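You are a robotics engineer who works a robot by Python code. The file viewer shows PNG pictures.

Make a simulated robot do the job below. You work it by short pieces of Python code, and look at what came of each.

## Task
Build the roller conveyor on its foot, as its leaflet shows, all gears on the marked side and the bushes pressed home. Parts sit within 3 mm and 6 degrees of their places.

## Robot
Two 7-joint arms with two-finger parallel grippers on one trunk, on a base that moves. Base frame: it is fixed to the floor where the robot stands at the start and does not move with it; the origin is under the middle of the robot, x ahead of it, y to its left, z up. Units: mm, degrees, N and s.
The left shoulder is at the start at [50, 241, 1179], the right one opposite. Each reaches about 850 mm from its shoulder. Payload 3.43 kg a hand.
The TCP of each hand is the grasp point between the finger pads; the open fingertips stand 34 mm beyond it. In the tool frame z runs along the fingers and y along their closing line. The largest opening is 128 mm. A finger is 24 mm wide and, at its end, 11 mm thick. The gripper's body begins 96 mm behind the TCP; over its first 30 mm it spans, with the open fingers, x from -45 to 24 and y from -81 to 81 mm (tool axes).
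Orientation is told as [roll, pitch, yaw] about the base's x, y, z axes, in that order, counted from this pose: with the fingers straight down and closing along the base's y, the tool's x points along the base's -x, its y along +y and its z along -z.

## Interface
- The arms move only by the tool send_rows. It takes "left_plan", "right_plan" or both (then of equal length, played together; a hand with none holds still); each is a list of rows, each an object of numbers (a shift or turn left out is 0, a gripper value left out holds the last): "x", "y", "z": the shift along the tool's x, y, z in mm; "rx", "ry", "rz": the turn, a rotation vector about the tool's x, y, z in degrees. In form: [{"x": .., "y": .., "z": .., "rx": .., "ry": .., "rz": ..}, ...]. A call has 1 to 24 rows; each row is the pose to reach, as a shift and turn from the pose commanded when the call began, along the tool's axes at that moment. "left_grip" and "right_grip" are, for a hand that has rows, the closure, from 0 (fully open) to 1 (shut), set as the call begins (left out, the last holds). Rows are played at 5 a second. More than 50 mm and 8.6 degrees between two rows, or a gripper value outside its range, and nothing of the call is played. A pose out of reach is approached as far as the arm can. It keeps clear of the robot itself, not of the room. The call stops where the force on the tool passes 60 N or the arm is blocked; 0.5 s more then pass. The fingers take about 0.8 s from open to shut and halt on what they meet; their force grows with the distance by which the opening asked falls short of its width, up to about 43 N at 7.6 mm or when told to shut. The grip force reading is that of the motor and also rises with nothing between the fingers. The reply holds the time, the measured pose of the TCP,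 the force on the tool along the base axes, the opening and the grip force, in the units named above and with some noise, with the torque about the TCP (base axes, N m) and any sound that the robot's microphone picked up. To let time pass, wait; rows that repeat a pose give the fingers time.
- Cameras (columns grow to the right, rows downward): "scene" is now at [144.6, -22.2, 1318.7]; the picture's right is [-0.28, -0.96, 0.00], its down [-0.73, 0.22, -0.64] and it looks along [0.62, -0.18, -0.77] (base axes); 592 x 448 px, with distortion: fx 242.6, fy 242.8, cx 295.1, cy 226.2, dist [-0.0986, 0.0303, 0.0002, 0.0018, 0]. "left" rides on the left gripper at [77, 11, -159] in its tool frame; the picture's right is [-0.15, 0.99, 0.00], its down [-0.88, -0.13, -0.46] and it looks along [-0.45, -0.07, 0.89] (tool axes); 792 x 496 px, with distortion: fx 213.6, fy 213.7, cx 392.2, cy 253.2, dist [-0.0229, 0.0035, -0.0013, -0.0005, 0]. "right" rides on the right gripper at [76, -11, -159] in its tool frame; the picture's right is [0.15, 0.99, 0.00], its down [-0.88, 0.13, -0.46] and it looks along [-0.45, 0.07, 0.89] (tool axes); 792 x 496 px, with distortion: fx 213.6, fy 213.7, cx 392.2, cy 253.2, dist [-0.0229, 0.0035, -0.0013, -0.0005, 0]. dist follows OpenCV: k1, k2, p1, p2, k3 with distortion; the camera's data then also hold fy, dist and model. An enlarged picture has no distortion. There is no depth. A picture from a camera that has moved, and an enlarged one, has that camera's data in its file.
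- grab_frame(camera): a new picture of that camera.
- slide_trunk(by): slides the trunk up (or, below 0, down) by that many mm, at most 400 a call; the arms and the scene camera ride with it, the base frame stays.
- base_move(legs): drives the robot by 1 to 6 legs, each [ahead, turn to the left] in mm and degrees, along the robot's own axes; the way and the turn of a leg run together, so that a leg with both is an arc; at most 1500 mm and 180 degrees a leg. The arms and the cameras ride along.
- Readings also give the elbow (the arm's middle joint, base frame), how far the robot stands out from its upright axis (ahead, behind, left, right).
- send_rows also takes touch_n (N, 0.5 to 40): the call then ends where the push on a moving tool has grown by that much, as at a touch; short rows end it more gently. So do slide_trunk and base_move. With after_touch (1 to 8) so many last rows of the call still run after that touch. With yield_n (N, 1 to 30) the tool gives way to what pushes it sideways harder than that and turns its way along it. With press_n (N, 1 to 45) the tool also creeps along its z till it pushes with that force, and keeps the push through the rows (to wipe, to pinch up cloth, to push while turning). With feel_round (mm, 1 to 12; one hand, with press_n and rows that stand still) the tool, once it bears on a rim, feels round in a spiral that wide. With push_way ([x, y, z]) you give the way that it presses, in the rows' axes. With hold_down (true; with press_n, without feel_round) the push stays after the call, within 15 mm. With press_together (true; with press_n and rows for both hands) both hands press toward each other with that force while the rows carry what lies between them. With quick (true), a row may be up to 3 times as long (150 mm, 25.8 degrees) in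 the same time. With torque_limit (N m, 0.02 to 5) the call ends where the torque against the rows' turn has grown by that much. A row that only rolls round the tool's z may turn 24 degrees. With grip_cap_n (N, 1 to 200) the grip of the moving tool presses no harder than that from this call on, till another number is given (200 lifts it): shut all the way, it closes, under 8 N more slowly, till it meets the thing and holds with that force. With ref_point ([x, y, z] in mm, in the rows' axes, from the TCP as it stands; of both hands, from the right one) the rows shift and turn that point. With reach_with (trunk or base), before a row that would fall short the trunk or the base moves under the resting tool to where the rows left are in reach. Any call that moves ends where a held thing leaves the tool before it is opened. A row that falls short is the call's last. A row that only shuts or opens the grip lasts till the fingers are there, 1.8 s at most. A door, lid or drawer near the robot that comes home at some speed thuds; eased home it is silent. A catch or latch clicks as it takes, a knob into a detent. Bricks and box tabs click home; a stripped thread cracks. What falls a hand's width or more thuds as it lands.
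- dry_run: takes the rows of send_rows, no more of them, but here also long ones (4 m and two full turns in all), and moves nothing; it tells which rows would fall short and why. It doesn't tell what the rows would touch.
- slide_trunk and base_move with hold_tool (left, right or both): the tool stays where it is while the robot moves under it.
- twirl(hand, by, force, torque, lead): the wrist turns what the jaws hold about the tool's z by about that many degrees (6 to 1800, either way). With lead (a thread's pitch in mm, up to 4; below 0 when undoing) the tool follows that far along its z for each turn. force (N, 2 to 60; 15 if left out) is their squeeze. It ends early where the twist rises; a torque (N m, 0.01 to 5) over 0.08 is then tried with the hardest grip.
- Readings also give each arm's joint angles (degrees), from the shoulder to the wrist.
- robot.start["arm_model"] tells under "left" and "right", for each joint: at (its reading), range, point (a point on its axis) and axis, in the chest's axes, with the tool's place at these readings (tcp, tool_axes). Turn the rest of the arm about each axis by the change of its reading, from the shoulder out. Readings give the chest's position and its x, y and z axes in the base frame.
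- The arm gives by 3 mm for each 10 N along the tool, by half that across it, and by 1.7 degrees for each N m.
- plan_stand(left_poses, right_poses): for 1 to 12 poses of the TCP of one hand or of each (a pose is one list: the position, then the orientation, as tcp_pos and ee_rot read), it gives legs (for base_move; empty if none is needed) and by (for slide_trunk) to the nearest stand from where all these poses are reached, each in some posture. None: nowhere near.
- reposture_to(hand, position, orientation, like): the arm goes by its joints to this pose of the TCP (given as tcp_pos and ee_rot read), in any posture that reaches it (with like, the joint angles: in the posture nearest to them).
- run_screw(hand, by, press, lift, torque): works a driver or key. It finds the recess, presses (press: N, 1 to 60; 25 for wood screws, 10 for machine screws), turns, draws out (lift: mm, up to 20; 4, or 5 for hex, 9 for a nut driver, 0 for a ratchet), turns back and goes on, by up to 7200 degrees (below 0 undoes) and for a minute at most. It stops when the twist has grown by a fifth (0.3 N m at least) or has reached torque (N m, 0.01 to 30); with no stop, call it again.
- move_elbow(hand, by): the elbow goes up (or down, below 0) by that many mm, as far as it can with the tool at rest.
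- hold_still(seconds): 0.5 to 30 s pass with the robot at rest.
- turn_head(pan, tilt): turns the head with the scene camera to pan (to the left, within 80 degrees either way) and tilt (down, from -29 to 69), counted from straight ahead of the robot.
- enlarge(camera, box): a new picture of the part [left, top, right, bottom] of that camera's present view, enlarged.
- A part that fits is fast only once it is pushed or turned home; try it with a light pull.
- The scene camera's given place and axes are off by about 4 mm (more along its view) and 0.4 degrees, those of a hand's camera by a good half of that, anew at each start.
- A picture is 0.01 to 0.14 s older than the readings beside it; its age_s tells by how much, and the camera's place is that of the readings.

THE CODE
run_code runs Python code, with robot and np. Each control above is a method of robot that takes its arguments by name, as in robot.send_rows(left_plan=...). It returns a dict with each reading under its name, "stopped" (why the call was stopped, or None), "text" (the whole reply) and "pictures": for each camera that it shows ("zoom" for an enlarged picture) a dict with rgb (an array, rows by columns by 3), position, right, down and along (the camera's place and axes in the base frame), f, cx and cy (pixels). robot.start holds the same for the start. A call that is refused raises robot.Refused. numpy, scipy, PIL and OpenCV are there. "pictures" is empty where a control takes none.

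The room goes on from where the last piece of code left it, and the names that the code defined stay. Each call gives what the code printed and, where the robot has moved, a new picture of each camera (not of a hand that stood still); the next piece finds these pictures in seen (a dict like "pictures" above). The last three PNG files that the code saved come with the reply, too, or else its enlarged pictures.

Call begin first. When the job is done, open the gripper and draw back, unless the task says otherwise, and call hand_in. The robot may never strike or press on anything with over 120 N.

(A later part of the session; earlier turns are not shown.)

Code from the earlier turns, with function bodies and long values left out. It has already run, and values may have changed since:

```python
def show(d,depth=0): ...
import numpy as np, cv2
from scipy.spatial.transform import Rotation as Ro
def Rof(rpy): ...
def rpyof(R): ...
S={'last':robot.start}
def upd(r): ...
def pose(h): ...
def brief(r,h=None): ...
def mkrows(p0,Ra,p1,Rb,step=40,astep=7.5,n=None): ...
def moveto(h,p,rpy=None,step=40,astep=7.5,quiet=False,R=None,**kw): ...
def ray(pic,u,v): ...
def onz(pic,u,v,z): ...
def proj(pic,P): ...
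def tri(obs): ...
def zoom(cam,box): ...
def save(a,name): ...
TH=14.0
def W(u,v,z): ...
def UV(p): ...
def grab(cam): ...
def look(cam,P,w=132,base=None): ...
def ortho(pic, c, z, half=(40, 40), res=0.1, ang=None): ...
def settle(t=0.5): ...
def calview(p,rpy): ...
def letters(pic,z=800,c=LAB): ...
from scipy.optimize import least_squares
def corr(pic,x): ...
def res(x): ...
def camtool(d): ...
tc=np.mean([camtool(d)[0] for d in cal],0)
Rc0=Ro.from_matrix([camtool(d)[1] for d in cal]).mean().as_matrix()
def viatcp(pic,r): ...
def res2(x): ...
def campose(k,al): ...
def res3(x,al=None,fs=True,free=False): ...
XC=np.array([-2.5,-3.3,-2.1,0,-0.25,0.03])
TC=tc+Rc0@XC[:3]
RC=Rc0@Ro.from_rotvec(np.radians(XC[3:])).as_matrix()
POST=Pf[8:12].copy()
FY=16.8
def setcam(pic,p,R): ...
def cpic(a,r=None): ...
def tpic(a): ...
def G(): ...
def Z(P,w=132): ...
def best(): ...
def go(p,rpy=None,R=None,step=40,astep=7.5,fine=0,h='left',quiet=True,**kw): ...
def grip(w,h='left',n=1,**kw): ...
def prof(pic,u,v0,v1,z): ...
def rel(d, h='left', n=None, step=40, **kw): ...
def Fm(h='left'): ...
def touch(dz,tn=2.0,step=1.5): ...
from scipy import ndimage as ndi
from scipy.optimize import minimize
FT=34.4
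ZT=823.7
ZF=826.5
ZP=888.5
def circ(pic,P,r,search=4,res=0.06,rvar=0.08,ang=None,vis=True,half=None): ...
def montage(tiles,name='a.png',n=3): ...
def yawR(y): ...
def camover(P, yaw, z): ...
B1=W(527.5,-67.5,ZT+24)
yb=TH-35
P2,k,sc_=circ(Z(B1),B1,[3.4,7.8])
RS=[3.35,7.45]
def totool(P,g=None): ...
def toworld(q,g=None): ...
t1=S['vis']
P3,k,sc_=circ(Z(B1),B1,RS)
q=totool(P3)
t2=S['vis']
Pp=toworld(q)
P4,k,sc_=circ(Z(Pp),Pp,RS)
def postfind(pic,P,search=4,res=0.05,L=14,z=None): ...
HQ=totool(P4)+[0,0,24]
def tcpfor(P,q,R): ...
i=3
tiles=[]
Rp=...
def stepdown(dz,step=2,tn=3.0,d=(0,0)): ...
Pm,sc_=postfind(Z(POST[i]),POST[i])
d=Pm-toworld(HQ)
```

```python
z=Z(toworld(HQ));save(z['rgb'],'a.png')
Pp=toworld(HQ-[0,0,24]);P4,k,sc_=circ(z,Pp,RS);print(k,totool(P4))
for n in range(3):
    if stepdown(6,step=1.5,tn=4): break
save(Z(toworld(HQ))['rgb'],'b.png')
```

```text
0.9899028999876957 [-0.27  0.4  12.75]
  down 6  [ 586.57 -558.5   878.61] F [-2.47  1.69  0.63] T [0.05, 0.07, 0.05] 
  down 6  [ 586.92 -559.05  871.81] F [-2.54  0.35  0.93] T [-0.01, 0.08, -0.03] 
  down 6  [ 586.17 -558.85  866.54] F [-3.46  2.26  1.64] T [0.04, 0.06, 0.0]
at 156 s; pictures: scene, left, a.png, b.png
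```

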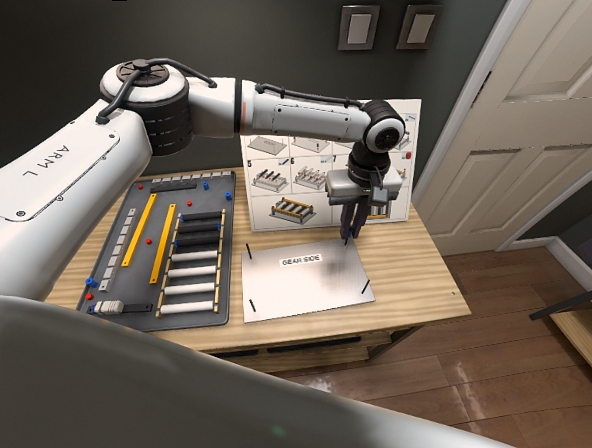

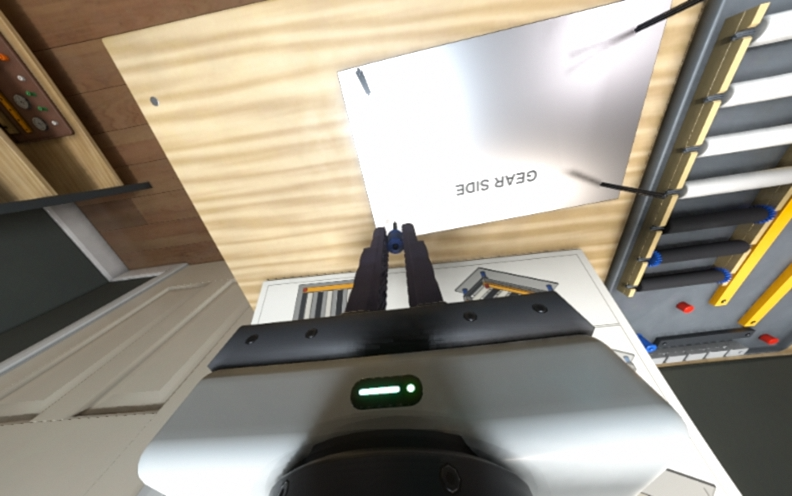

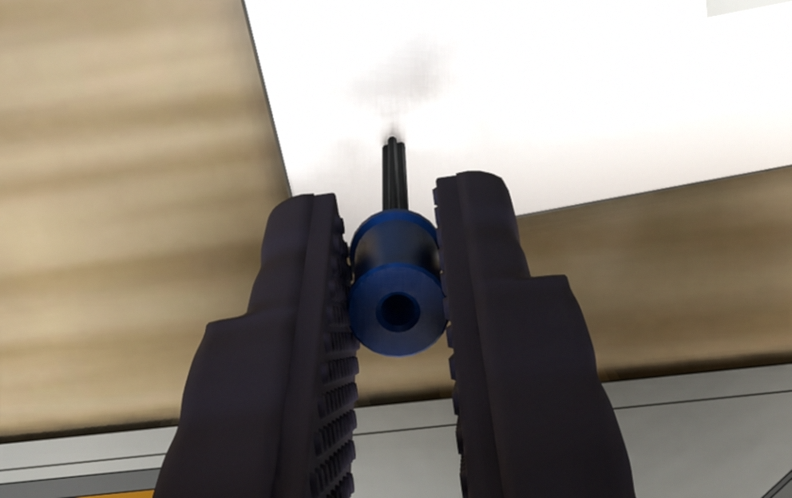

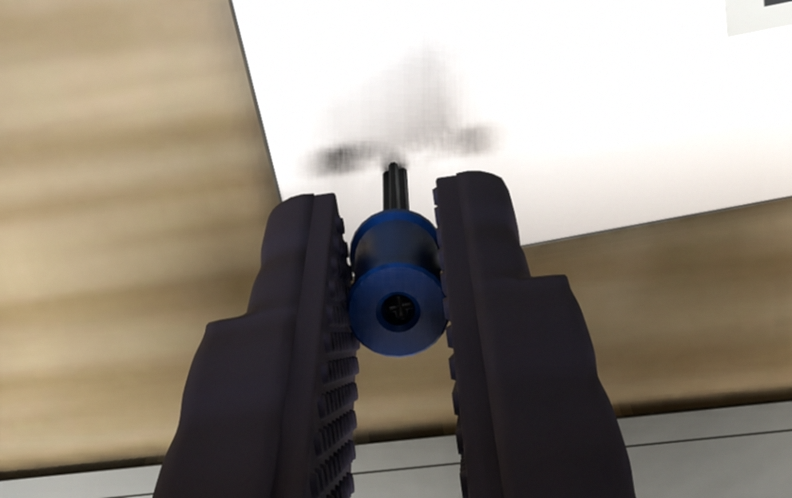

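```python
def slide(zt,ds=7,tn=5,fmax=3.5,over=1.0):
    for n in range(25):
        G(); z=toworld(HQ)[2]; F=Fm()
        rem=z-zt
        if rem<1.5 and F[2]>fmax*0.6 or rem<-over: break
        if F[2]>10: print('blocked');break
        dz=min(ds,max(rem-0.5,0.7))
        stepdown(dz,step=2 if dz>2 else 1,tn=tn,d=np.clip(F[:2]*0.13,-0.8,0.8))
    return toworld(HQ)[2]-zt
print(slide(ZF))
print(grip(30)); r=rel([0,0,75],step=15,touch_n=6);brief(r,'left');settle();G()
save(Z(POST[3]-[0,0,40])['rgb'],'a.png')
```

```text
down 7  [ 586.83 -559.79  858.81] F [ 0.04 -0.1  -0.25] T [-0.03, -0.01, 0.0] 
  down 7  [ 586.27 -560.14  851.77] F [-0.21  0.4  -0.21] T [-0.02, -0.01, 0.01] 
  down 7  [ 586.71 -559.54  844.54] F [-0.06  0.15 -0.19] T [-0.02, 0.01, -0.01] 
  down 7  [ 586.48 -559.63  838.87] F [ 0.32 -0.19  0.19] T [0.01, 0.0, 0.05] 
  down 7  [ 586.31 -559.76  831.42] F [-0.19  0.29  0.  ] T [0.0, 0.0, 0.0] 
  down 4.417424746390225  [ 586.69 -560.75  827.52] F [0.02 0.27 1.84] T [-0.02, 0.01, -0.01] 
  down 0.7  [ 586.28 -560.4   826.96] F [-2.22  2.31  3.09] T [0.02, 0.0, 0.01] 
0.4588876078462363
(29.8, 0.1)
left p [704.2, -402.0, 937.3] rot [0.1, 0.0, 14.1] F [-0.4, -0.5, 0.7] T [-0.03, 0.0, 0.03] w 29.8 gf 0.1
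  | left joints allow a turn about the tool's z of: [260.0, -80.0]
at 172 s; pictures: scene, left, a.png
```

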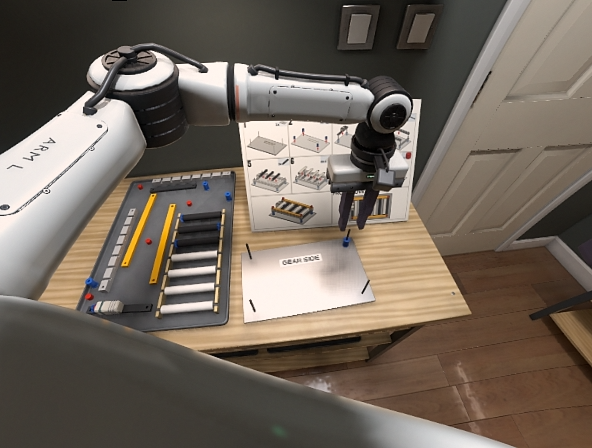

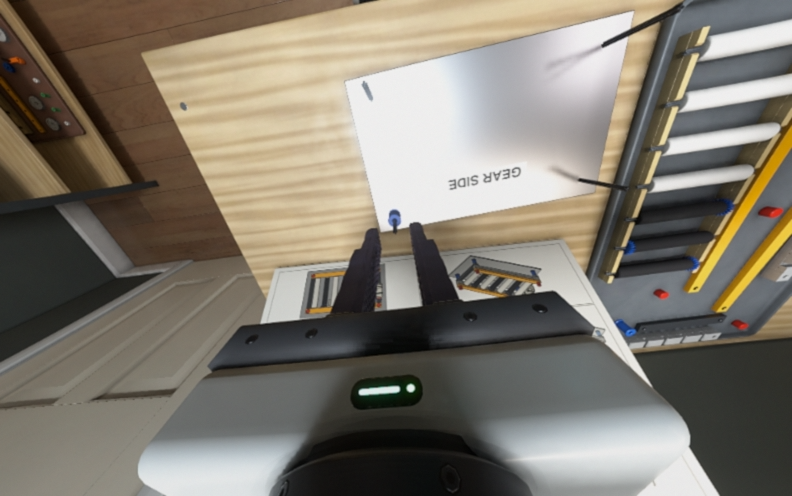

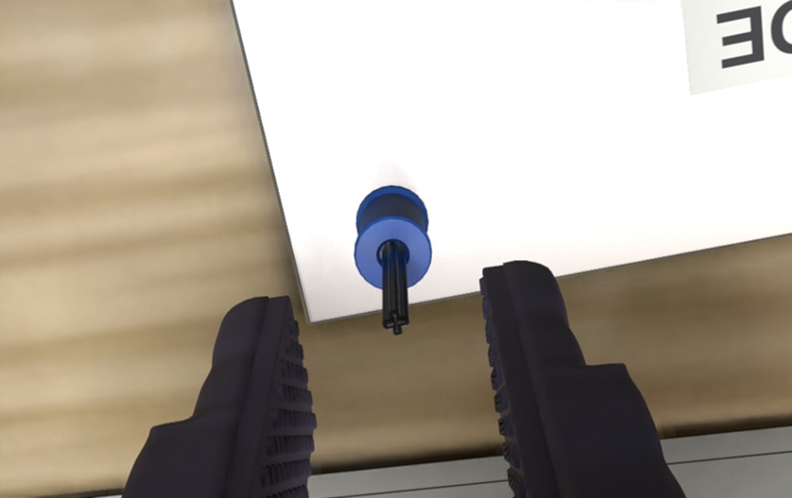

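```python
grip(60)
def pnp(pts):
    # pts: list of (pic(calibrated), measured world point, true world point) -> true tool pose
    g=S['g']; rays=[]
    for Pm_,Pt in pts:
        d=Pm_-g['position']; rays.append((d/np.linalg.norm(d),Pt))
    def rs(x):
        Rr=Ro.from_rotvec(np.radians(x[3:])).as_matrix(); o=g['position']+x[:3]
        return np.r_[np.concatenate([np.cross(Rr@d,Pt-o) for d,Pt in rays]),x[:3]*0.05,x[3:]*0.4]
    t=least_squares(rs,np.zeros(6)); Rr=Ro.from_rotvec(np.radians(t.x[3:])).as_matrix()
    Rt=Rr@g['Rt']; return g['position']+t.x[:3]-Rt@TC,Rt,np.std(t.fun[:-6])
def fourposts(idx=(0,1,2,3)):
    out=[];T=[]
    for i in idx:
        Pm_,sc_=postfind(Z(POST[i]),POST[i],search=3); out.append((Pm_,POST[i]));T.append(S['vis'])
    return out,T
go(tcpfor(POST[3]+[0,0,25],HQ,yawR(TH))+W(-40,60,0),[0,0,TH])
cum=np.zeros(3)
for d in [(0,0,0),(0,0,10),(0,0,10),(0,0,-10),(0,0,-10),(0,0,-10),(0,1,0),(0,1,0),(0,-1,0),(0,-1,0),(1,0,0),(-1,0,0),(0,0,10)]:
    if any(d): rel(W(*d),step=4); cum+=d
    r=settle(1.0);g=G();a=grab('left');Rm=np.c_[a['right'],a['down'],a['along']]@Rc0.T
    pts,T=fourposts((1,2,3));pt,Rt,e=pnp(pts)
    print(cum,'tcp',UV(r['left_tcp_pos'])-cum,'cam',UV(a['position']-Rm@tc)-cum,'vis',UV(pt)-cum,rpyof(Rt),round(e,2),r['chest position'],r['left_elbow'])
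montage(T)
```

```text
[0. 0. 0.] tcp [ 546.31 -499.4   948.9 ] cam [ 547.62 -499.38  949.36] vis [ 546.58 -500.57  948.04] [ 0.93  0.65 14.15] 0.1 [215.3, -329.2, 1184.3] [603.8, -57.8, 1229.6]
[ 0.  0. 10.] tcp [ 547.04 -499.79  949.7 ] cam [ 546.56 -499.35  949.81] vis [ 544.05 -497.86  951.81] [-0.94 -1.76 14.05] 0.28 [215.4, -329.2, 1184.3] [603.2, -56.0, 1236.7]
[ 0.  0. 20.] tcp [ 546.8 -498.7  949.2] cam [ 547.28 -498.46  949.  ] vis [ 543.92 -497.78  952.  ] [-0.94 -1.56 14.04] 0.26 [215.3, -329.2, 1184.3] [599.3, -53.7, 1242.8]
[ 0.  0. 10.] tcp [ 546.68 -498.36  951.  ] cam [ 546.83 -499.02  949.75] vis [ 544.54 -498.24  952.2 ] [-0.72 -1.45 14.07] 0.23 [215.3, -329.2, 1184.3] [601.9, -56.2, 1237.9]
[0. 0. 0.] tcp [ 546.12 -500.59  949.3 ] cam [ 546.83 -499.16  951.18] vis [ 546.99 -500.78  949.37] [ 0.89  0.6  14.12] 0.1 [215.3, -329.2, 1184.3] [603.5, -56.7, 1232.0]
[  0.   0. -10.] tcp [ 547.74 -499.03  950.1 ] cam [ 547.31 -498.54  950.06] vis [ 545.06 -498.75  954.57] [-0.56 -1.74 13.99] 0.25 [215.3, -329.2, 1184.3] [604.0, -59.6, 1227.6]
[  0.   1. -10.] tcp [ 546.82 -498.36  949.2 ] cam [ 546.49 -498.25  949.31] vis [ 544.43 -503.55  948.22] [ 2.53 -1.02 14.19] 0.36 [215.4, -329.2, 1184.3] [604.3, -53.6, 1224.3]
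[  0.   2. -10.] tcp [ 547.4  -498.68  950.7 ] cam [ 547.64 -498.6   948.71] vis [ 545.05 -502.23  949.47] [ 1.93 -0.71 14.16] 0.25 [215.3, -329.2, 1184.3] [603.6, -60.0, 1227.3]
[  0.   1. -10.] tcp [ 546.53 -498.29  950.6 ] cam [ 546.11 -498.93  950.58] vis [ 544.54 -503.37  949.58] [ 2.37 -0.88 14.15] 0.32 [215.3, -329.2, 1184.3] [602.9, -58.3, 1226.0]
[  0.   0. -10.] tcp [ 547.31 -498.31  950.6 ] cam [ 547.04 -499.07  950.14] vis [ 544.33 -498.    955.25] [-0.83 -1.65 13.94] 0.24 [215.3, -329.2, 1184.3] [603.7, -54.9, 1223.8]
[  1.   0. -10.] tcp [ 546.89 -498.04  950.1 ] cam [ 547.77 -499.41  951.13] vis [ 545.17 -500.02  953.74] [ 0.34 -1.25 14.  ] 0.23 [215.3, -329.2, 1184.3] [603.7, -54.9, 1223.8]
[  0.   0. -10.] tcp [ 547.91 -499.18  951.2 ] cam [ 547.36 -499.21  950.23] vis [ 544.81 -498.5   955.09] [-0.69 -1.82 13.98] 0.26 [215.3, -329.2, 1184.3] [603.7, -54.9, 1223.8]
[0. 0. 0.] tcp [ 547.84 -499.47  949.9 ] cam [ 546.7  -500.5   950.35] vis [ 546.53 -500.23  949.96] [ 0.36  0.19 14.1 ] 0.04 [215.3, -329.2, 1184.3] [603.3, -56.6, 1229.2]
at 197 s; pictures: scene, left, a.png
```

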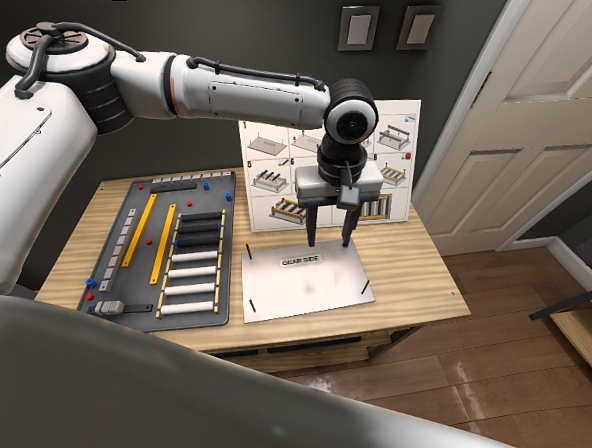

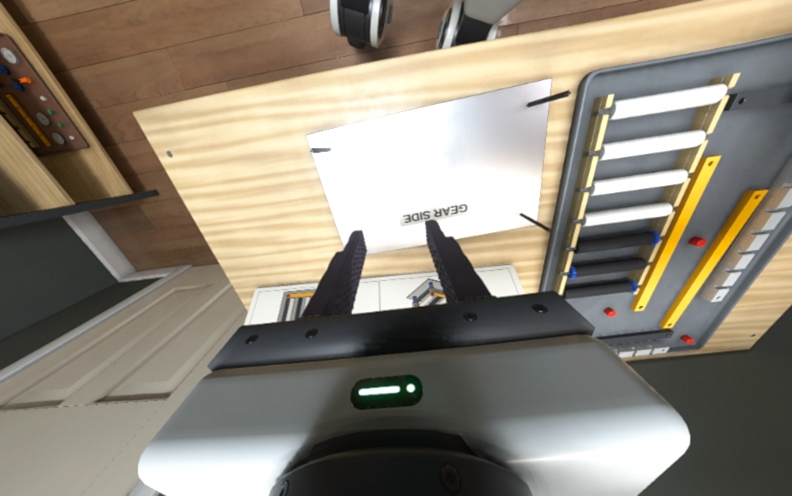

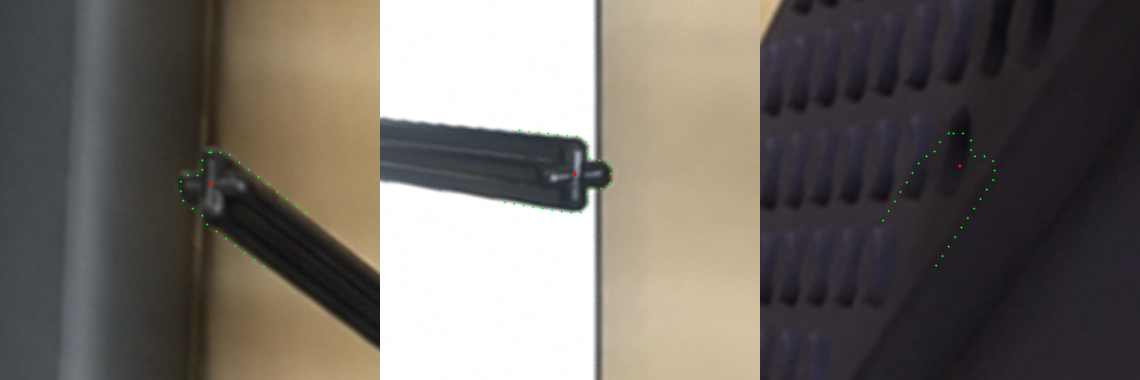

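```python
cum=np.zeros(3)
for d in [(0,0,0),(0,0,10),(0,0,10),(0,0,-10),(0,0,-10),(0,0,-10),(0,1,0),(0,1,0),(0,-1,0),(0,-1,0),(1,0,0),(-1,0,0),(0,0,10)]:
    if any(d): rel(W(*d),step=4); cum+=d
    r=settle(0.5);g=G();a=grab('left');Rm=np.c_[a['right'],a['down'],a['along']]@Rc0.T
    pts,T=fourposts((0,1,2));pt,Rt,e=pnp(pts)
    print(cum,'tcp',UV(r['left_tcp_pos'])-cum,'cam',UV(a['position']-Rm@tc)-cum,'vis',UV(pt)-cum,rpyof(Rt),round(e,2),r['left_ee_rot'],rpyof(Rm))
montage(T)
```

```text
[0. 0. 0.] tcp [ 547.84 -499.47  949.9 ] cam [ 546.59 -500.49  950.35] vis [ 546.64 -498.92  951.33] [-0.35  0.11 14.02] 0.04 [-0.1, 0.0, 14.1] [-0.35 -0.02 14.03]
[ 0.  0. 10.] tcp [ 546.82 -499.01  949.7 ] cam [ 546.68 -499.75  950.24] vis [ 546.6  -498.84  951.33] [-0.35  0.15 14.04] 0.03 [-0.1, -0.1, 14.1] [-0.4   0.06 14.12]
[ 0.  0. 20.] tcp [ 546.68 -498.77  950.3 ] cam [ 547.44 -499.2   950.56] vis [ 547.42 -498.79  951.96] [-0.41  0.1  14.05] 0.05 [-0.1, -0.1, 14.1] [-0.22  0.09 14.1 ]
[ 0.  0. 10.] tcp [ 546.31 -499.4   950.  ] cam [ 547.85 -498.75  950.54] vis [ 546.69 -498.78  951.94] [-0.38  0.14 14.03] 0.05 [-0.1, 0.0, 14.1] [-0.19  0.04 14.18]
[0. 0. 0.] tcp [ 546.7  -499.08  949.5 ] cam [ 546.71 -499.05  949.29] vis [ 544.86 -499.11  952.99] [-0.13 -1.25 14.05] 0.1 [-0.1, 0.0, 14.1] [-0.31  0.01 14.13]
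[  0.   0. -10.] tcp [ 544.15 -499.79  951.5 ] cam [ 547.21 -500.3   951.14] vis [ 545.08 -499.06  953.54] [-0.12 -1.25 14.04] 0.09 [-0.1, -0.1, 14.1] [-0.25  0.04 14.11]
[  0.   1. -10.] tcp [ 545.29 -497.88  950.4 ] cam [ 546.24 -499.07  950.24] vis [ 545.27 -498.8   953.76] [-0.23 -1.23 14.05] 0.1 [-0.1, -0.1, 14.1] [-0.26  0.12 13.97]
[  0.   2. -10.] tcp [ 547.89 -500.04  951.5 ] cam [ 547.74 -498.06  951.07] vis [ 545.46 -498.93  953.69] [-0.17 -1.21 14.05] 0.1 [-0.1, -0.1, 14.1] [-0.19 -0.01 14.07]
[  0.   1. -10.] tcp [ 547.89 -499.04  951.5 ] cam [ 547.73 -497.03  950.97] vis [ 544.84 -498.1   954.66] [-0.04 -1.88 14.05] 0.14 [-0.1, -0.1, 14.1] [-0.19 -0.   14.08]
[  0.   0. -10.] tcp [ 548.28 -499.37  950.4 ] cam [ 548.23 -498.49  950.31] vis [ 546.15 -498.48  952.16] [-0.23 -0.3  14.02] 0.04 [-0.1, 0.0, 14.1] [-0.36 -0.07 14.05]
[  1.   0. -10.] tcp [ 545.77 -499.2   950.1 ] cam [ 546.34 -498.61  950.66] vis [ 546.48 -498.53  951.38] [-0.28  0.13 14.01] 0.02 [-0.1, 0.0, 14.1] [-0.3   0.04 14.12]
[  0.   0. -10.] tcp [ 545.92 -499.3   951.  ] cam [ 547.94 -497.77  950.63] vis [ 545.25 -498.49  953.68] [-0.15 -1.22 14.03] 0.1 [-0.1, -0.1, 14.1] [-0.27  0.05 14.03]
[0. 0. 0.] tcp [ 547.11 -498.26  950.7 ] cam [ 547.75 -497.64  950.11] vis [ 545.05 -498.2   953.31] [-0.2  -1.27 14.06] 0.11 [-0.1, -0.1, 14.1] [-0.32 -0.01 14.16]
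at 211 s; pictures: scene, a.png
```

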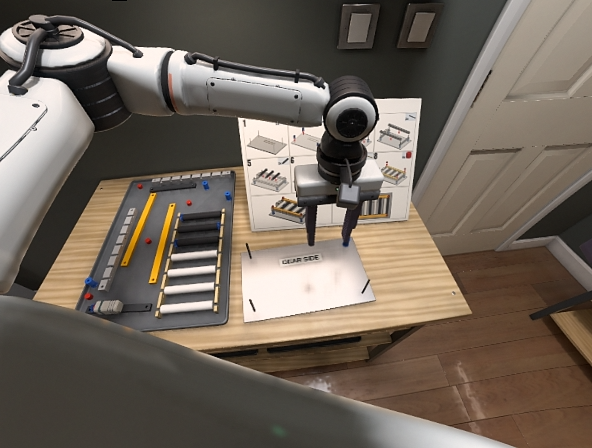

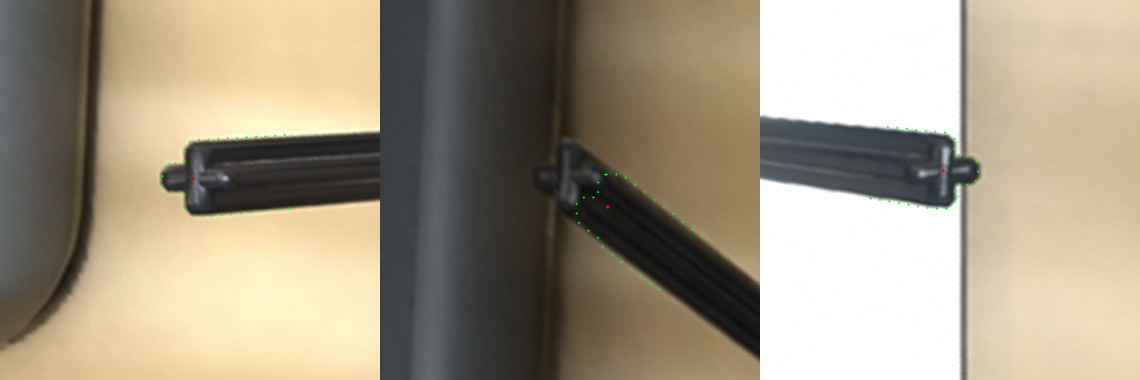

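```python
E={}
def rawpose(a,r):
    b=viatcp(a,r)
    Ra=Ro.from_matrix(np.c_[a['right'],a['down'],a['along']]);Rb=Ro.from_matrix(np.c_[b['right'],b['down'],b['along']])
    p=a['position']+0.45*(b['position']-a['position']);R=(Ra*Ro.from_rotvec(0.55*(Ra.inv()*Rb).as_rotvec())).as_matrix()
    p=p+R@XC[:3];R=R@Ro.from_rotvec(np.radians(XC[3:])).as_matrix()
    Rt=R@RC.T; return p-Rt@TC,Rt
def compl(R,F):
    if np.linalg.norm(F)<1.0: return np.zeros(3)
    return R@(np.array([.15,.15,.3])*(R.T@F))
def Ereset(): E.update(p=None,R=None,P=np.eye(3)*1e4,Pr=100.,fresh=True)
def G():
    a=grab('left'); F=Fm()
    if E['fresh']:
        p,R=rawpose(a,S['last']); p=p-compl(R,F)
        if E['p'] is None: E['p'],E['R']=p,R
        if np.linalg.norm(p-E['p'])>3.0: E['P']=E['P']+np.eye(3)*25; E['Pr']+=1
        Rm=np.eye(3)*(0.5**2+(0.03*np.linalg.norm(F))**2)
        K=E['P']@np.linalg.inv(E['P']+Rm); E['inn']=p-E['p']; E['p']=E['p']+K@(p-E['p']); E['P']=(np.eye(3)-K)@E['P']
        k=E['Pr']/(E['Pr']+0.05**2); dr=Ro.from_matrix(R@E['R'].T).as_rotvec()
        if np.linalg.norm(dr)>np.radians(0.35): k=1
        E['R']=Ro.from_rotvec(k*dr).as_matrix()@E['R']; E['Pr']*=(1-k); E['fresh']=False
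    S['pt']=E['p']+compl(E['R'],F); S['g']=cpic(a); return S['g']
def cpic(a,r=None):
    q=setcam(a,S['pt']+E['R']@TC,E['R']@RC); q['pt']=S['pt'].copy(); q['Rt']=E['R'].copy(); return q
def send(rows,**kw):
    r=upd(robot.send_rows(left_plan=rows,**kw))
    l=rows[-1]; d=np.array([l.get(k,0) for k in 'xyz'],float); rv=np.array([l.get(k,0) for k in ('rx','ry','rz')],float)
    dw=E['R']@d; n=np.linalg.norm(d); an=np.linalg.norm(rv)
    E['p']=E['p']+dw; E['R']=E['R']@Ro.from_rotvec(rv,degrees=True).as_matrix()
    E['P']=E['P']+np.eye(3)*(0.04+0.004*n+0.006*an)**2; E['Pr']+=(0.01+0.005*an+0.001*n)**2
    bad=r['stopped'] or 'out of reach' in r['text'] or any(k in kw for k in('press_n','yield_n'))
    if bad:
        E['P']=E['P']+np.outer(dw,dw)*4+np.eye(3)*(0.3**2 if r['stopped'] else 25); E['Pr']+=an**2+0.01
    if n>0.3 or an>0.1 or bad: E['fresh']=True
    msg=[l for l in r['text'].split('\n') if ('out of reach' in l or 'sound' in l.lower() or 'heard' in l or 'click' in l or 'thud' in l or 'left the' in l)]
    if msg: print('  MSG',msg)
    settle(); G(); return r
def rel(d,step=40,n=None,**kw): return send(mkrows(E['p'],E['R'],E['p']+np.array(d,float),E['R'],step,n=n),**kw)
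def go(p,rpy=None,R=None,step=40,astep=7.5,fine=0,**kw):
    Rb=R if R is not None else (Rof(rpy) if rpy is not None else E['R'].copy()); p=np.array(p,float)
    for it in range(1+fine):
        if it and np.linalg.norm(E['p']-p)<0.25 and Ro.from_matrix(E['R'].T@Rb).magnitude()<np.radians(0.08): break
        while True:
            rows=mkrows(E['p'],E['R'],p,Rb,step,astep); last=len(rows)<=24
            r=send(rows if last else rows[:20],**kw)
            if r['stopped']: print('  STOPPED',r['stopped'][:90],Fm(),UV(E['p'])); return r
            if 'out of reach' in r['text']: return r
            if last: break
    return r
def grip(w,**kw):
    r=send([{'x':0}],left_grip=float(np.clip(1-w/128,0,1)),**kw)
    if r['stopped']: print(r['stopped'])
    return S['last']['left_gripper_width'],S['last']['left_finger_force']
def stepdown(dz,step=2,tn=3.0,d=(0,0),quiet=False):
    r=rel([d[0],d[1],-dz],step=step,touch_n=tn); st=r['stopped']
    if not quiet or st: print('  down %.1f'%dz,'STOP' if st else '',UV(toworld(HQ)),'F',Fm(),'T',S['last']['left_torque'])
    return st
def slide(zt,ds=8,tn=5,fmax=2.0,over=1.5):
    for n in range(25):
        z=toworld(HQ)[2]; F=Fm(); rem=z-zt
        if rem<2.0 and F[2]>fmax or rem<-over: break
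        if F[2]>10: print('blocked');break
        dz=min(ds,max(rem-1.0,0.7))
        stepdown(dz,step=2 if dz>2 else 1,tn=tn,d=np.clip(F[:2]*0.13,-0.8,0.8)*(np.linalg.norm(F[:2])>0.8))
    return toworld(HQ)[2]-zt
Ereset();settle();G()
grip(28)
go(W(540,-250,960),[0,0,TH])
B2=W(545.8,43,ZT+24)
yb=TH+90
go(camover(B2,yb,915),[0,0,yb])
P,k,sc_=circ(Z(B2),B2,RS);print(UV(P),k,sc_);t1=S['vis']
img,f=ortho(Z(B2,200),P,836,half=(50,50),res=0.125);save(img,'a.png');print(S['last']['left_joint angles'])
```

```text
[546.03  45.08 847.7 ] 0.9889654044519827 1.8864651822900669
[109.0, 118.5, -105.7, 103.6, 81.2, -93.5, 97.4]
at 220 s; pictures: scene, left, a.png
```

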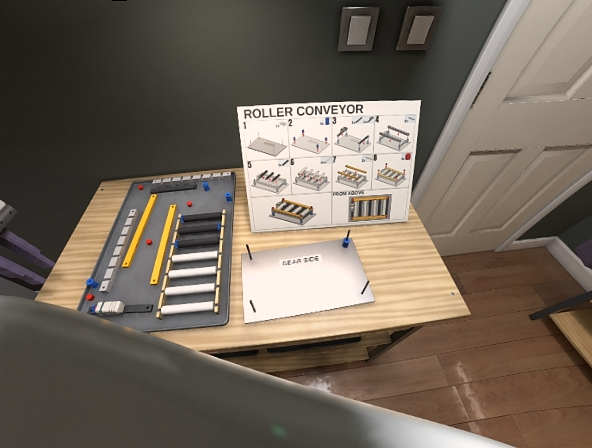

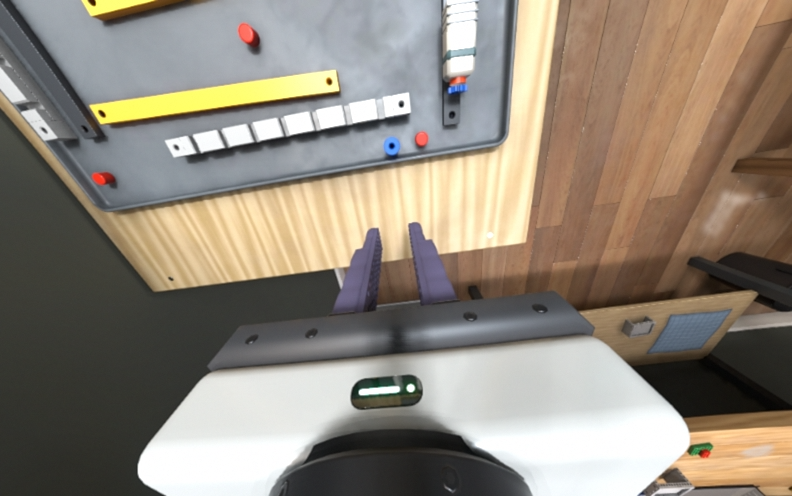

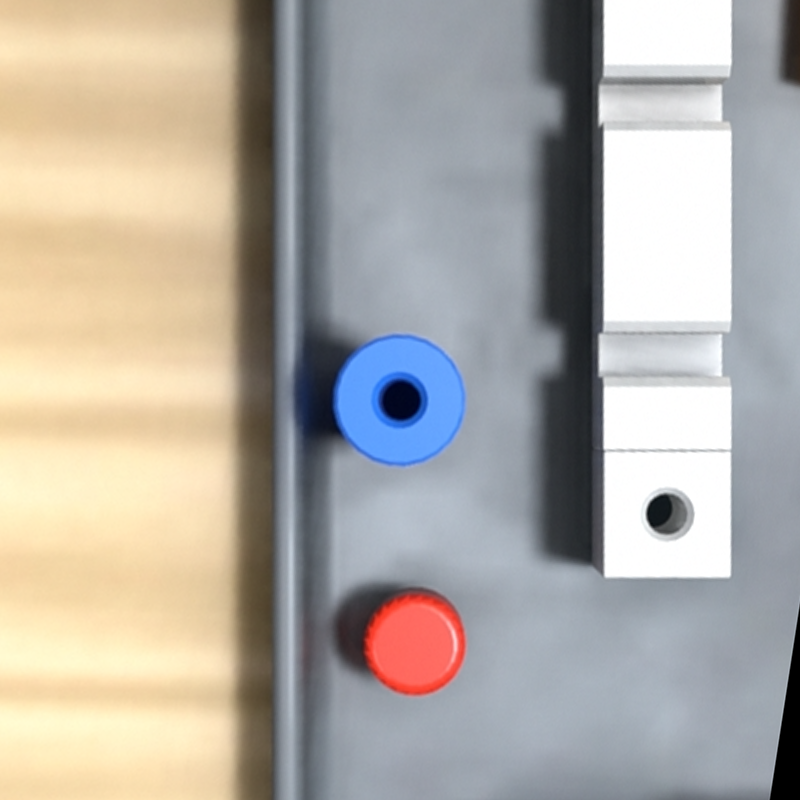

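```python
def pick_spacer(P,yaw,off=(0,0,0),w=24,tip=2.5):
    global HQ
    R=yawR(yaw); off=np.array(off,float); grip(w)
    P=np.array([P[0],P[1],ZT+24.])
    go(P+off+[0,0,FT+12],R=R,fine=1)
    P,k,sc_=circ(Z(P),P,RS);T=[S['vis']];print('seen',UV(P),k)
    go(P+off+[0,0,FT+3],R=R)
    r=go([P[0]+off[0],P[1]+off[1],ZT+FT+tip],R=R,step=4,touch_n=3.5)
    if r['stopped']: montage(T);return False
    P,k,sc_=circ(Z(P),P,RS);print('before',UV(P),k,totool(P),Fm())
    print(grip(0,grip_cap_n=20),Fm())
    P,k,sc_=circ(Z(P),P,RS);q=totool(P);T.append(S['vis']);print('gripped',q,k)
    rel([0,0,40],step=15)
    Pp=toworld(q);P4,k,sc_=circ(Z(Pp),Pp,RS);T.append(S['vis']);HQ=totool(P4)+[0,0,24];print('lifted',k,HQ,S['last']['left_gripper_width']);montage(T)
    return True
pick_spacer(P,TH+90,off=W(0.5,-4,0),w=21.5)
```

```text
seen [545.46  42.87 847.7 ] 1.0036391879564375
before [545.61  43.19 847.7 ] 1.000437861722883 [-4.4   0.63 12.55] [-0.14 -0.15  0.  ]
(14.9, 17.1) [-0.17  0.   -0.33]
gripped [-4.68  0.3  12.55] 1.0046349874440177
lifted 0.9961763648672781 [-4.63  0.24 36.55] 14.9
at 231 s; pictures: scene, left, a.png
```

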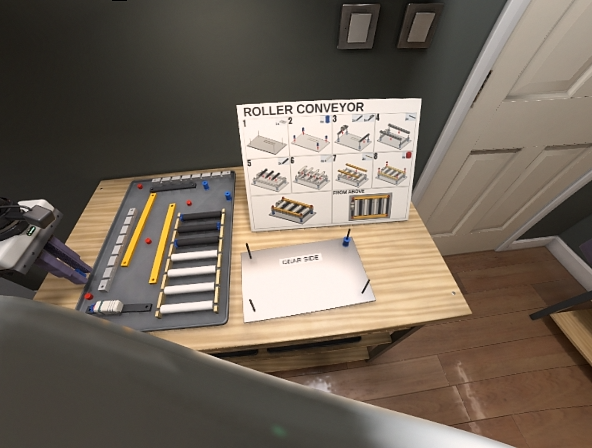

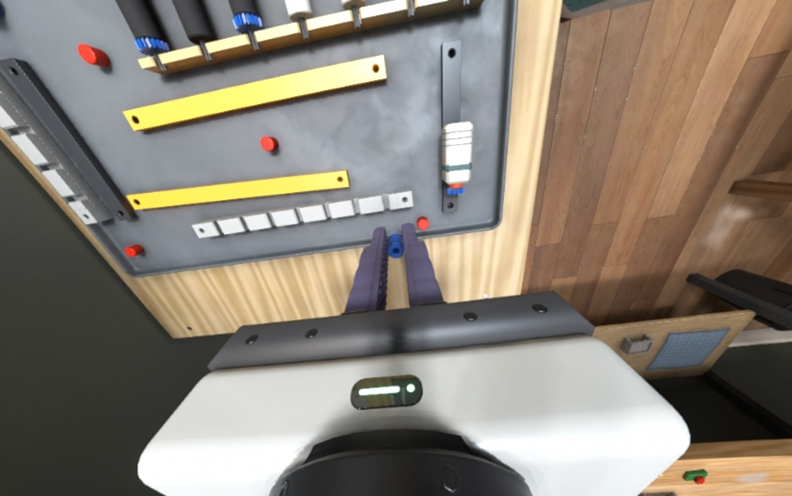

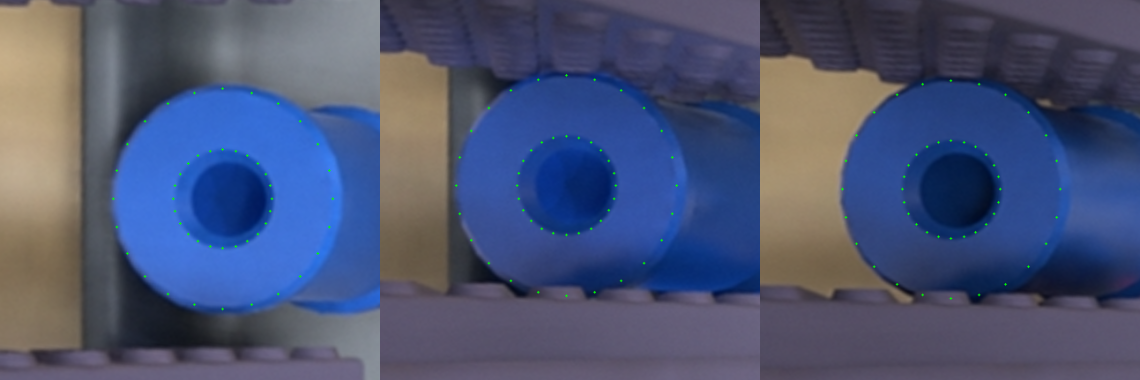

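```python
def along_ray(q,z): return TC+(np.array(q)-TC)*(z-TC[2])/(q[2]-TC[2])
HQ=along_ray(HQ-[0,0,24],11.6)+[0,0,24];print(HQ)
def travel(p,R,zs=965):
    p0=E['p'].copy()
    if p0[2]<zs-1: go([p0[0],p0[1],zs],step=25)
    go([p[0],p[1],max(zs,p[2])],R=R)
    if p[2]<zs: go(p,R=R,step=20)
def align_post(i,R,hover=28):
    travel(tcpfor(POST[i]+[0,0,hover],HQ,R),R)
    for it in range(2):
        Pm,sc_=postfind(Z(POST[i]),POST[i]); d=Pm-toworld(HQ); print('post',UV(Pm),round(sc_,2),'off',UV(d))
        if it==0: go(tcpfor(Pm+[0,0,hover],HQ,R),R=R)
    return d
d=align_post(2,yawR(TH));t1=S['vis']
stepdown(-d[2]-3,step=4,d=d[:2])
st=stepdown(9,step=1)
montage([t1]);save(Z(toworld(HQ))['rgb'],'b.png')
```

```text
[-4.16  0.29 35.6 ]
post [ 459.87 -565.87  888.5 ] 3.91 off [  0.9   -0.53 -28.36]
post [ 459.89 -566.31  888.5 ] 3.91 off [ -0.06  -0.39 -27.57]
  down 24.6  [ 459.96 -566.31  891.84] F [ 0.22 -0.34 -0.07] T [0.01, -0.01, 0.02]
  down 9.0 STOP [ 460.25 -566.83  888.74] F [-0.32  0.02  0.32] T [0.0, -0.01, -0.02]
at 243 s; pictures: scene, left, a.png, b.png
```

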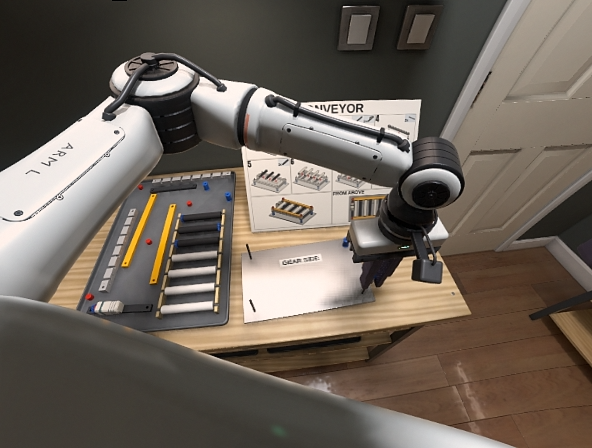

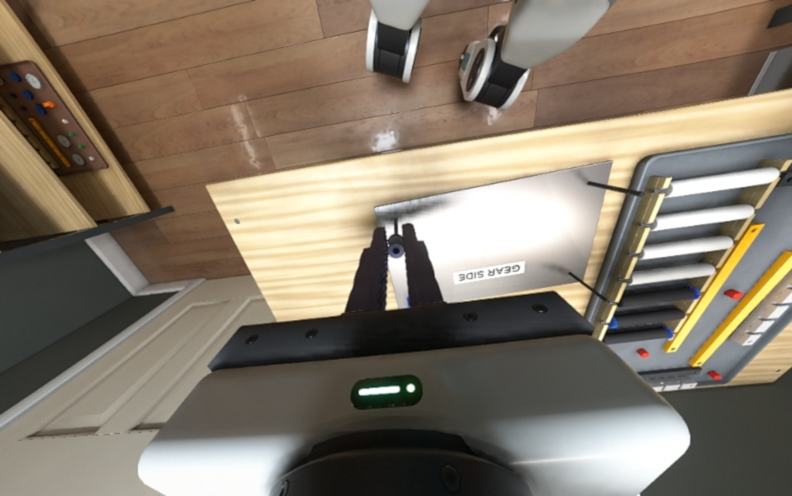

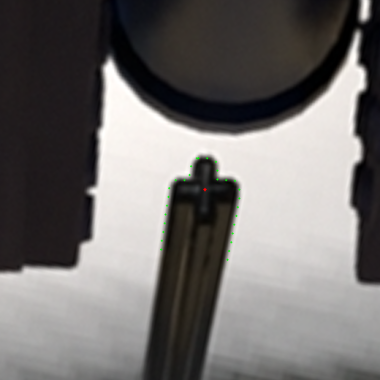

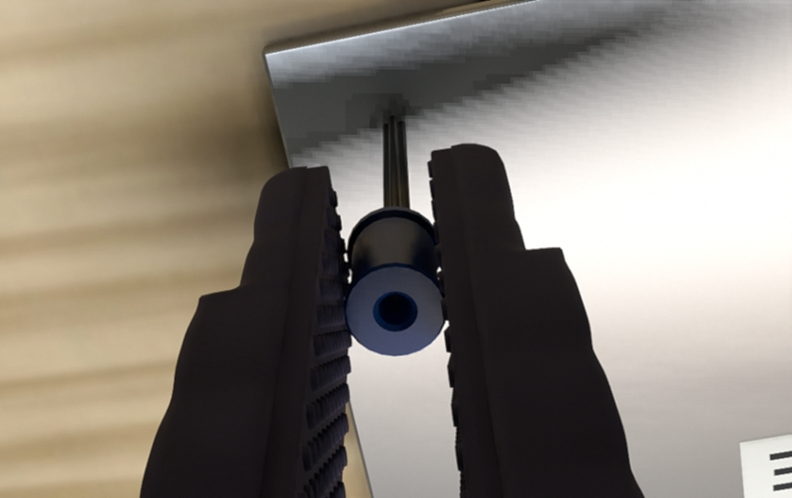

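```python
for n in range(5):
    rel([0,0,-0.5]); print(UV(toworld(HQ)),UV(Fm()),S['last']['left_torque'])
    if Fm()[2]>4: break
Pp=toworld(HQ-[0,0,24]);P4,k,sc_=circ(Z(Pp),Pp,RS);print(k,totool(P4))
```

```text
[ 460.23 -566.63  888.77] [-1.95  0.37  2.23] [0.03, 0.09, -0.04]
[ 460.12 -566.69  888.41] [-1.36  0.34  2.51] [0.0, 0.02, 0.0]
[ 460.06 -566.69  887.93] [-0.76  0.52  1.99] [-0.02, 0.06, 0.02]
[ 459.86 -566.36  888.09] [-0.42  2.83  4.63] [0.06, 0.01, 0.02]
0.9990057264102246 [-4.16  0.37 11.6 ]
at 246 s; pictures: scene, 659_zoom.png
```

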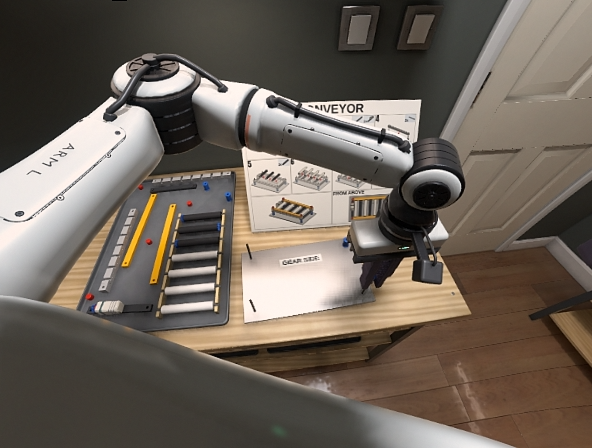

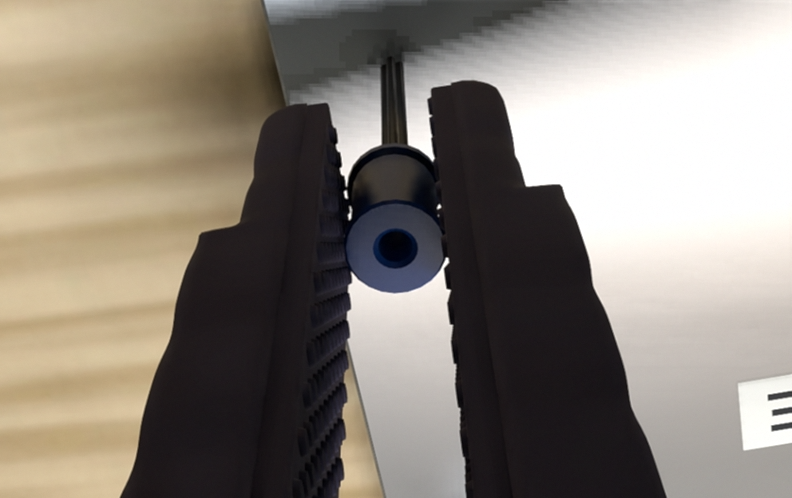

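```python
def enter(depth=3.5,zp=None,n=14,fz=5):
    zp=ZP if zp is None else zp
    for k in range(n):
        F=Fm(); z=toworld(HQ)[2]
        if z<zp-depth and F[2]<4: return True
        lat=np.clip(F[:2]*0.18,-0.6,0.6)*(np.linalg.norm(F[:2])>0.7)
        dz=0.7 if F[2]<2 else (0.4 if F[2]<fz else (0 if F[2]<fz+3 else -0.5))
        rel([lat[0],lat[1],-dz]); print('  enter',UV(toworld(HQ)),UV(Fm()),S['last']['left_torque'])
    return False
ok=enter()
if ok: print(slide(ZF+22))
save(Z(toworld(HQ))['rgb'],'a.png')
```

```text
enter [ 459.32 -566.12  887.71] [-2.15  1.17  4.78] [0.03, 0.08, -0.03]
  enter [ 459.23 -566.28  885.8 ] [-0.49  0.21  0.01] [0.0, 0.0, 0.01]
  enter [ 459.27 -566.15  884.94] [-0.44  0.19  0.25] [0.0, 0.04, -0.03]
  down 8.0  [ 459.21 -566.07  876.84] F [-0.29  0.11  0.33] T [0.03, -0.02, -0.01]
  down 8.0  [ 458.91 -566.04  869.1 ] F [-1.98 -0.49  0.56] T [0.0, 0.08, 0.04]
  down 8.0  [ 458.94 -565.91  861.04] F [-0.43  1.61 -0.03] T [0.03, 0.03, 0.02]
  down 8.0  [ 458.91 -565.93  852.93] F [-0.78  0.06  0.13] T [-0.02, 0.05, 0.02]
  down 3.4  [ 458.78 -565.98  849.42] F [ 0.22 -0.13 -0.12] T [0.05, -0.01, -0.01]
  down 0.7  [ 458.68 -566.03  848.74] F [ 0.16  0.02 -0.18] T [0.01, 0.02, -0.01]
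  down 0.7  [ 458.68 -566.05  848.03] F [ 0.14  0.25 -0.13] T [-0.02, 0.0, 0.0]
  down 0.7  [ 458.68 -566.07  847.39] F [0.08 0.24 0.31] T [-0.02, 0.0, -0.03]
  down 0.7  [ 458.68 -566.08  846.82] F [-0.54 -0.01  0.18] T [0.0, 0.03, -0.02]
-1.6832445526900983
at 261 s; pictures: scene, left, a.png
```

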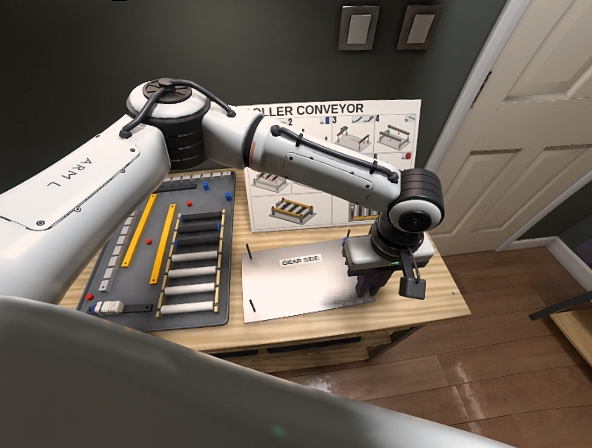

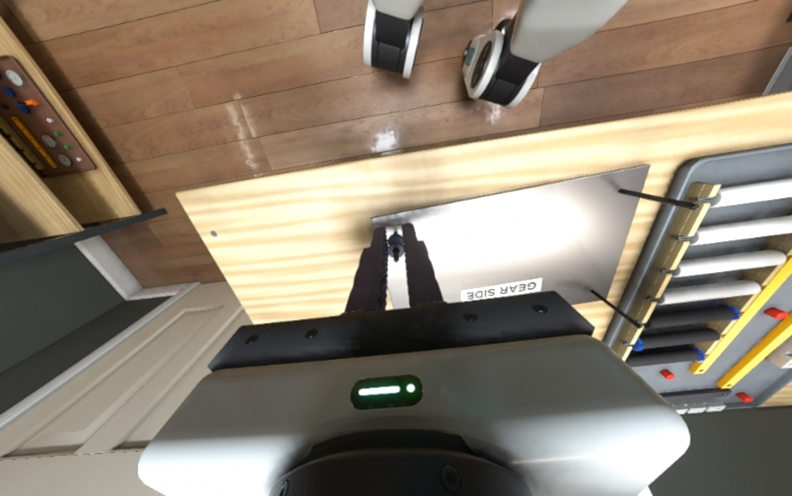

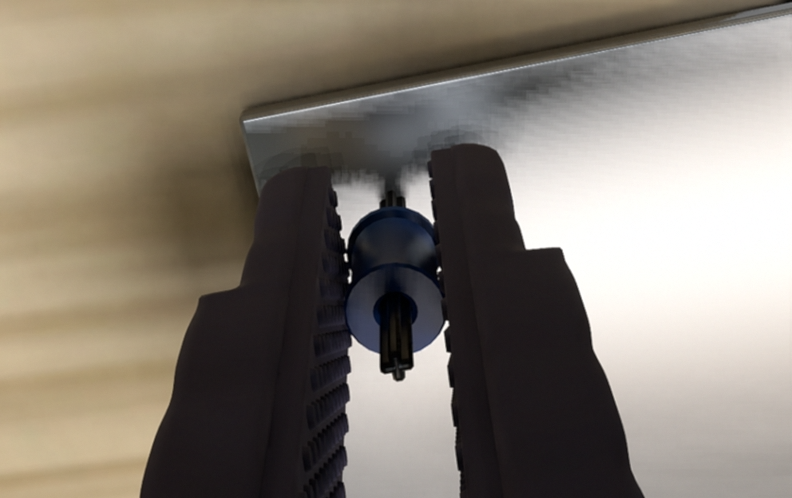

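```python
Pm,sc_=postfind(Z(POST[2]),POST[2]);print(UV(Pm),UV(toworld(HQ)),totool(Pm)-HQ);t1=S['vis']
print(slide(ZF))
Pm,sc_=postfind(Z(POST[2]),POST[2]);print(UV(Pm),UV(toworld(HQ)),totool(Pm)-HQ);montage([t1,S['vis']])
print(grip(30)); r=rel([0,0,80],step=15,touch_n=6);print(r['stopped'])
save(Z(POST[2]-[0,0,40])['rgb'],'b.png')
```

```text
[ 458.22 -565.99  888.5 ] [ 458.68 -566.08  846.82] [  0.27   0.09 -41.68]
  down 8.0  [ 458.69 -566.09  838.83] F [ 0.11 -0.02  0.06] T [0.04, 0.03, 0.01]
  down 8.0  [ 458.34 -566.08  831.08] F [-2.51 -0.46  0.85] T [0.0, 0.11, 0.03]
  down 3.6  [ 458.48 -566.02  827.42] F [-0.45 -0.16  0.22] T [0.0, -0.01, 0.02]
  down 0.7  [ 458.56 -565.97  826.68] F [-0.16 -0.2  -0.16] T [-0.04, 0.03, 0.01]
  down 0.7  [ 458.55 -565.9   826.7 ] F [-0.55  0.1   2.62] T [0.02, 0.01, -0.02]
0.20468202341783126
[ 458.36 -565.78  888.5 ] [ 458.55 -565.9   826.7 ] [ -0.08   0.09 -61.8 ]
(30.3, 0.1)
None
at 274 s; pictures: scene, left, a.png, b.png
```

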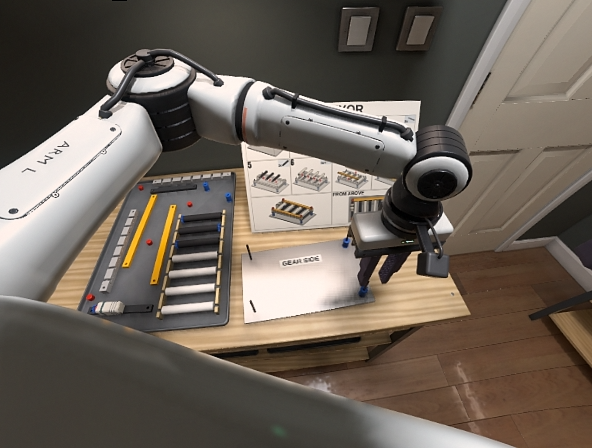

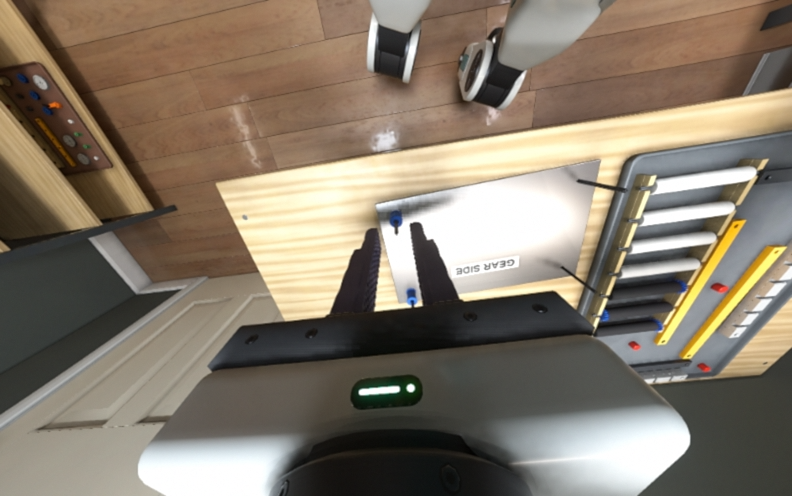

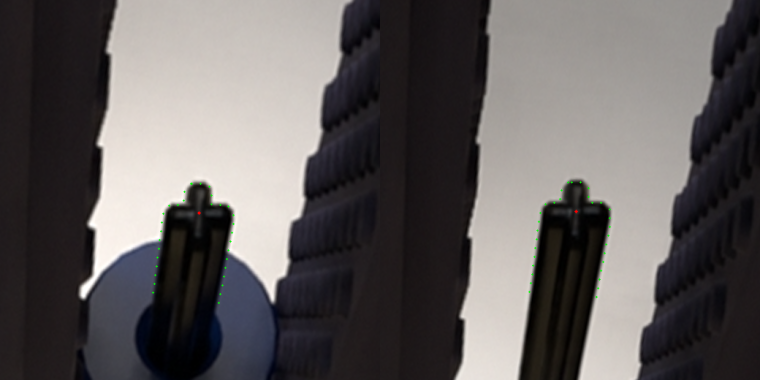

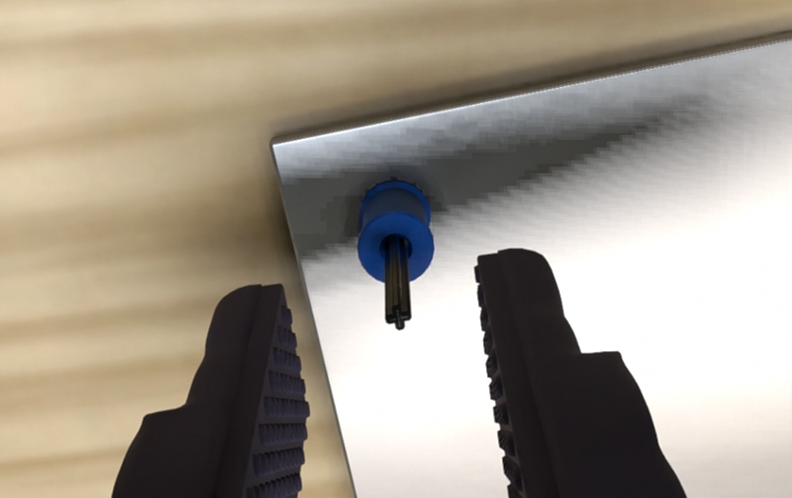

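```python
grip(128)
travel(W(560,-250,1000),yawR(TH),zs=1000)
VA=dict(full=S['g'],lt=Z(W(770,-337,1090),200),lb=Z(W(655,-337,830),200),far=Z(W(820,-150,835),260))
go(W(720,-120,960),[0,0,TH])
VB=dict(full=S['g'],lt=Z(W(770,-337,1090),200),lb=Z(W(655,-337,830),200),far=Z(W(820,-150,835),330))
save(VA['full']['rgb'],'a.png');save(VB['far']['rgb'],'b.png')
zs=zoom('scene',[100,20,300,171]);save(zs['rgb'],'c.png')
```

```text
at 282 s; pictures: scene, left, a.png, b.png, c.png
```

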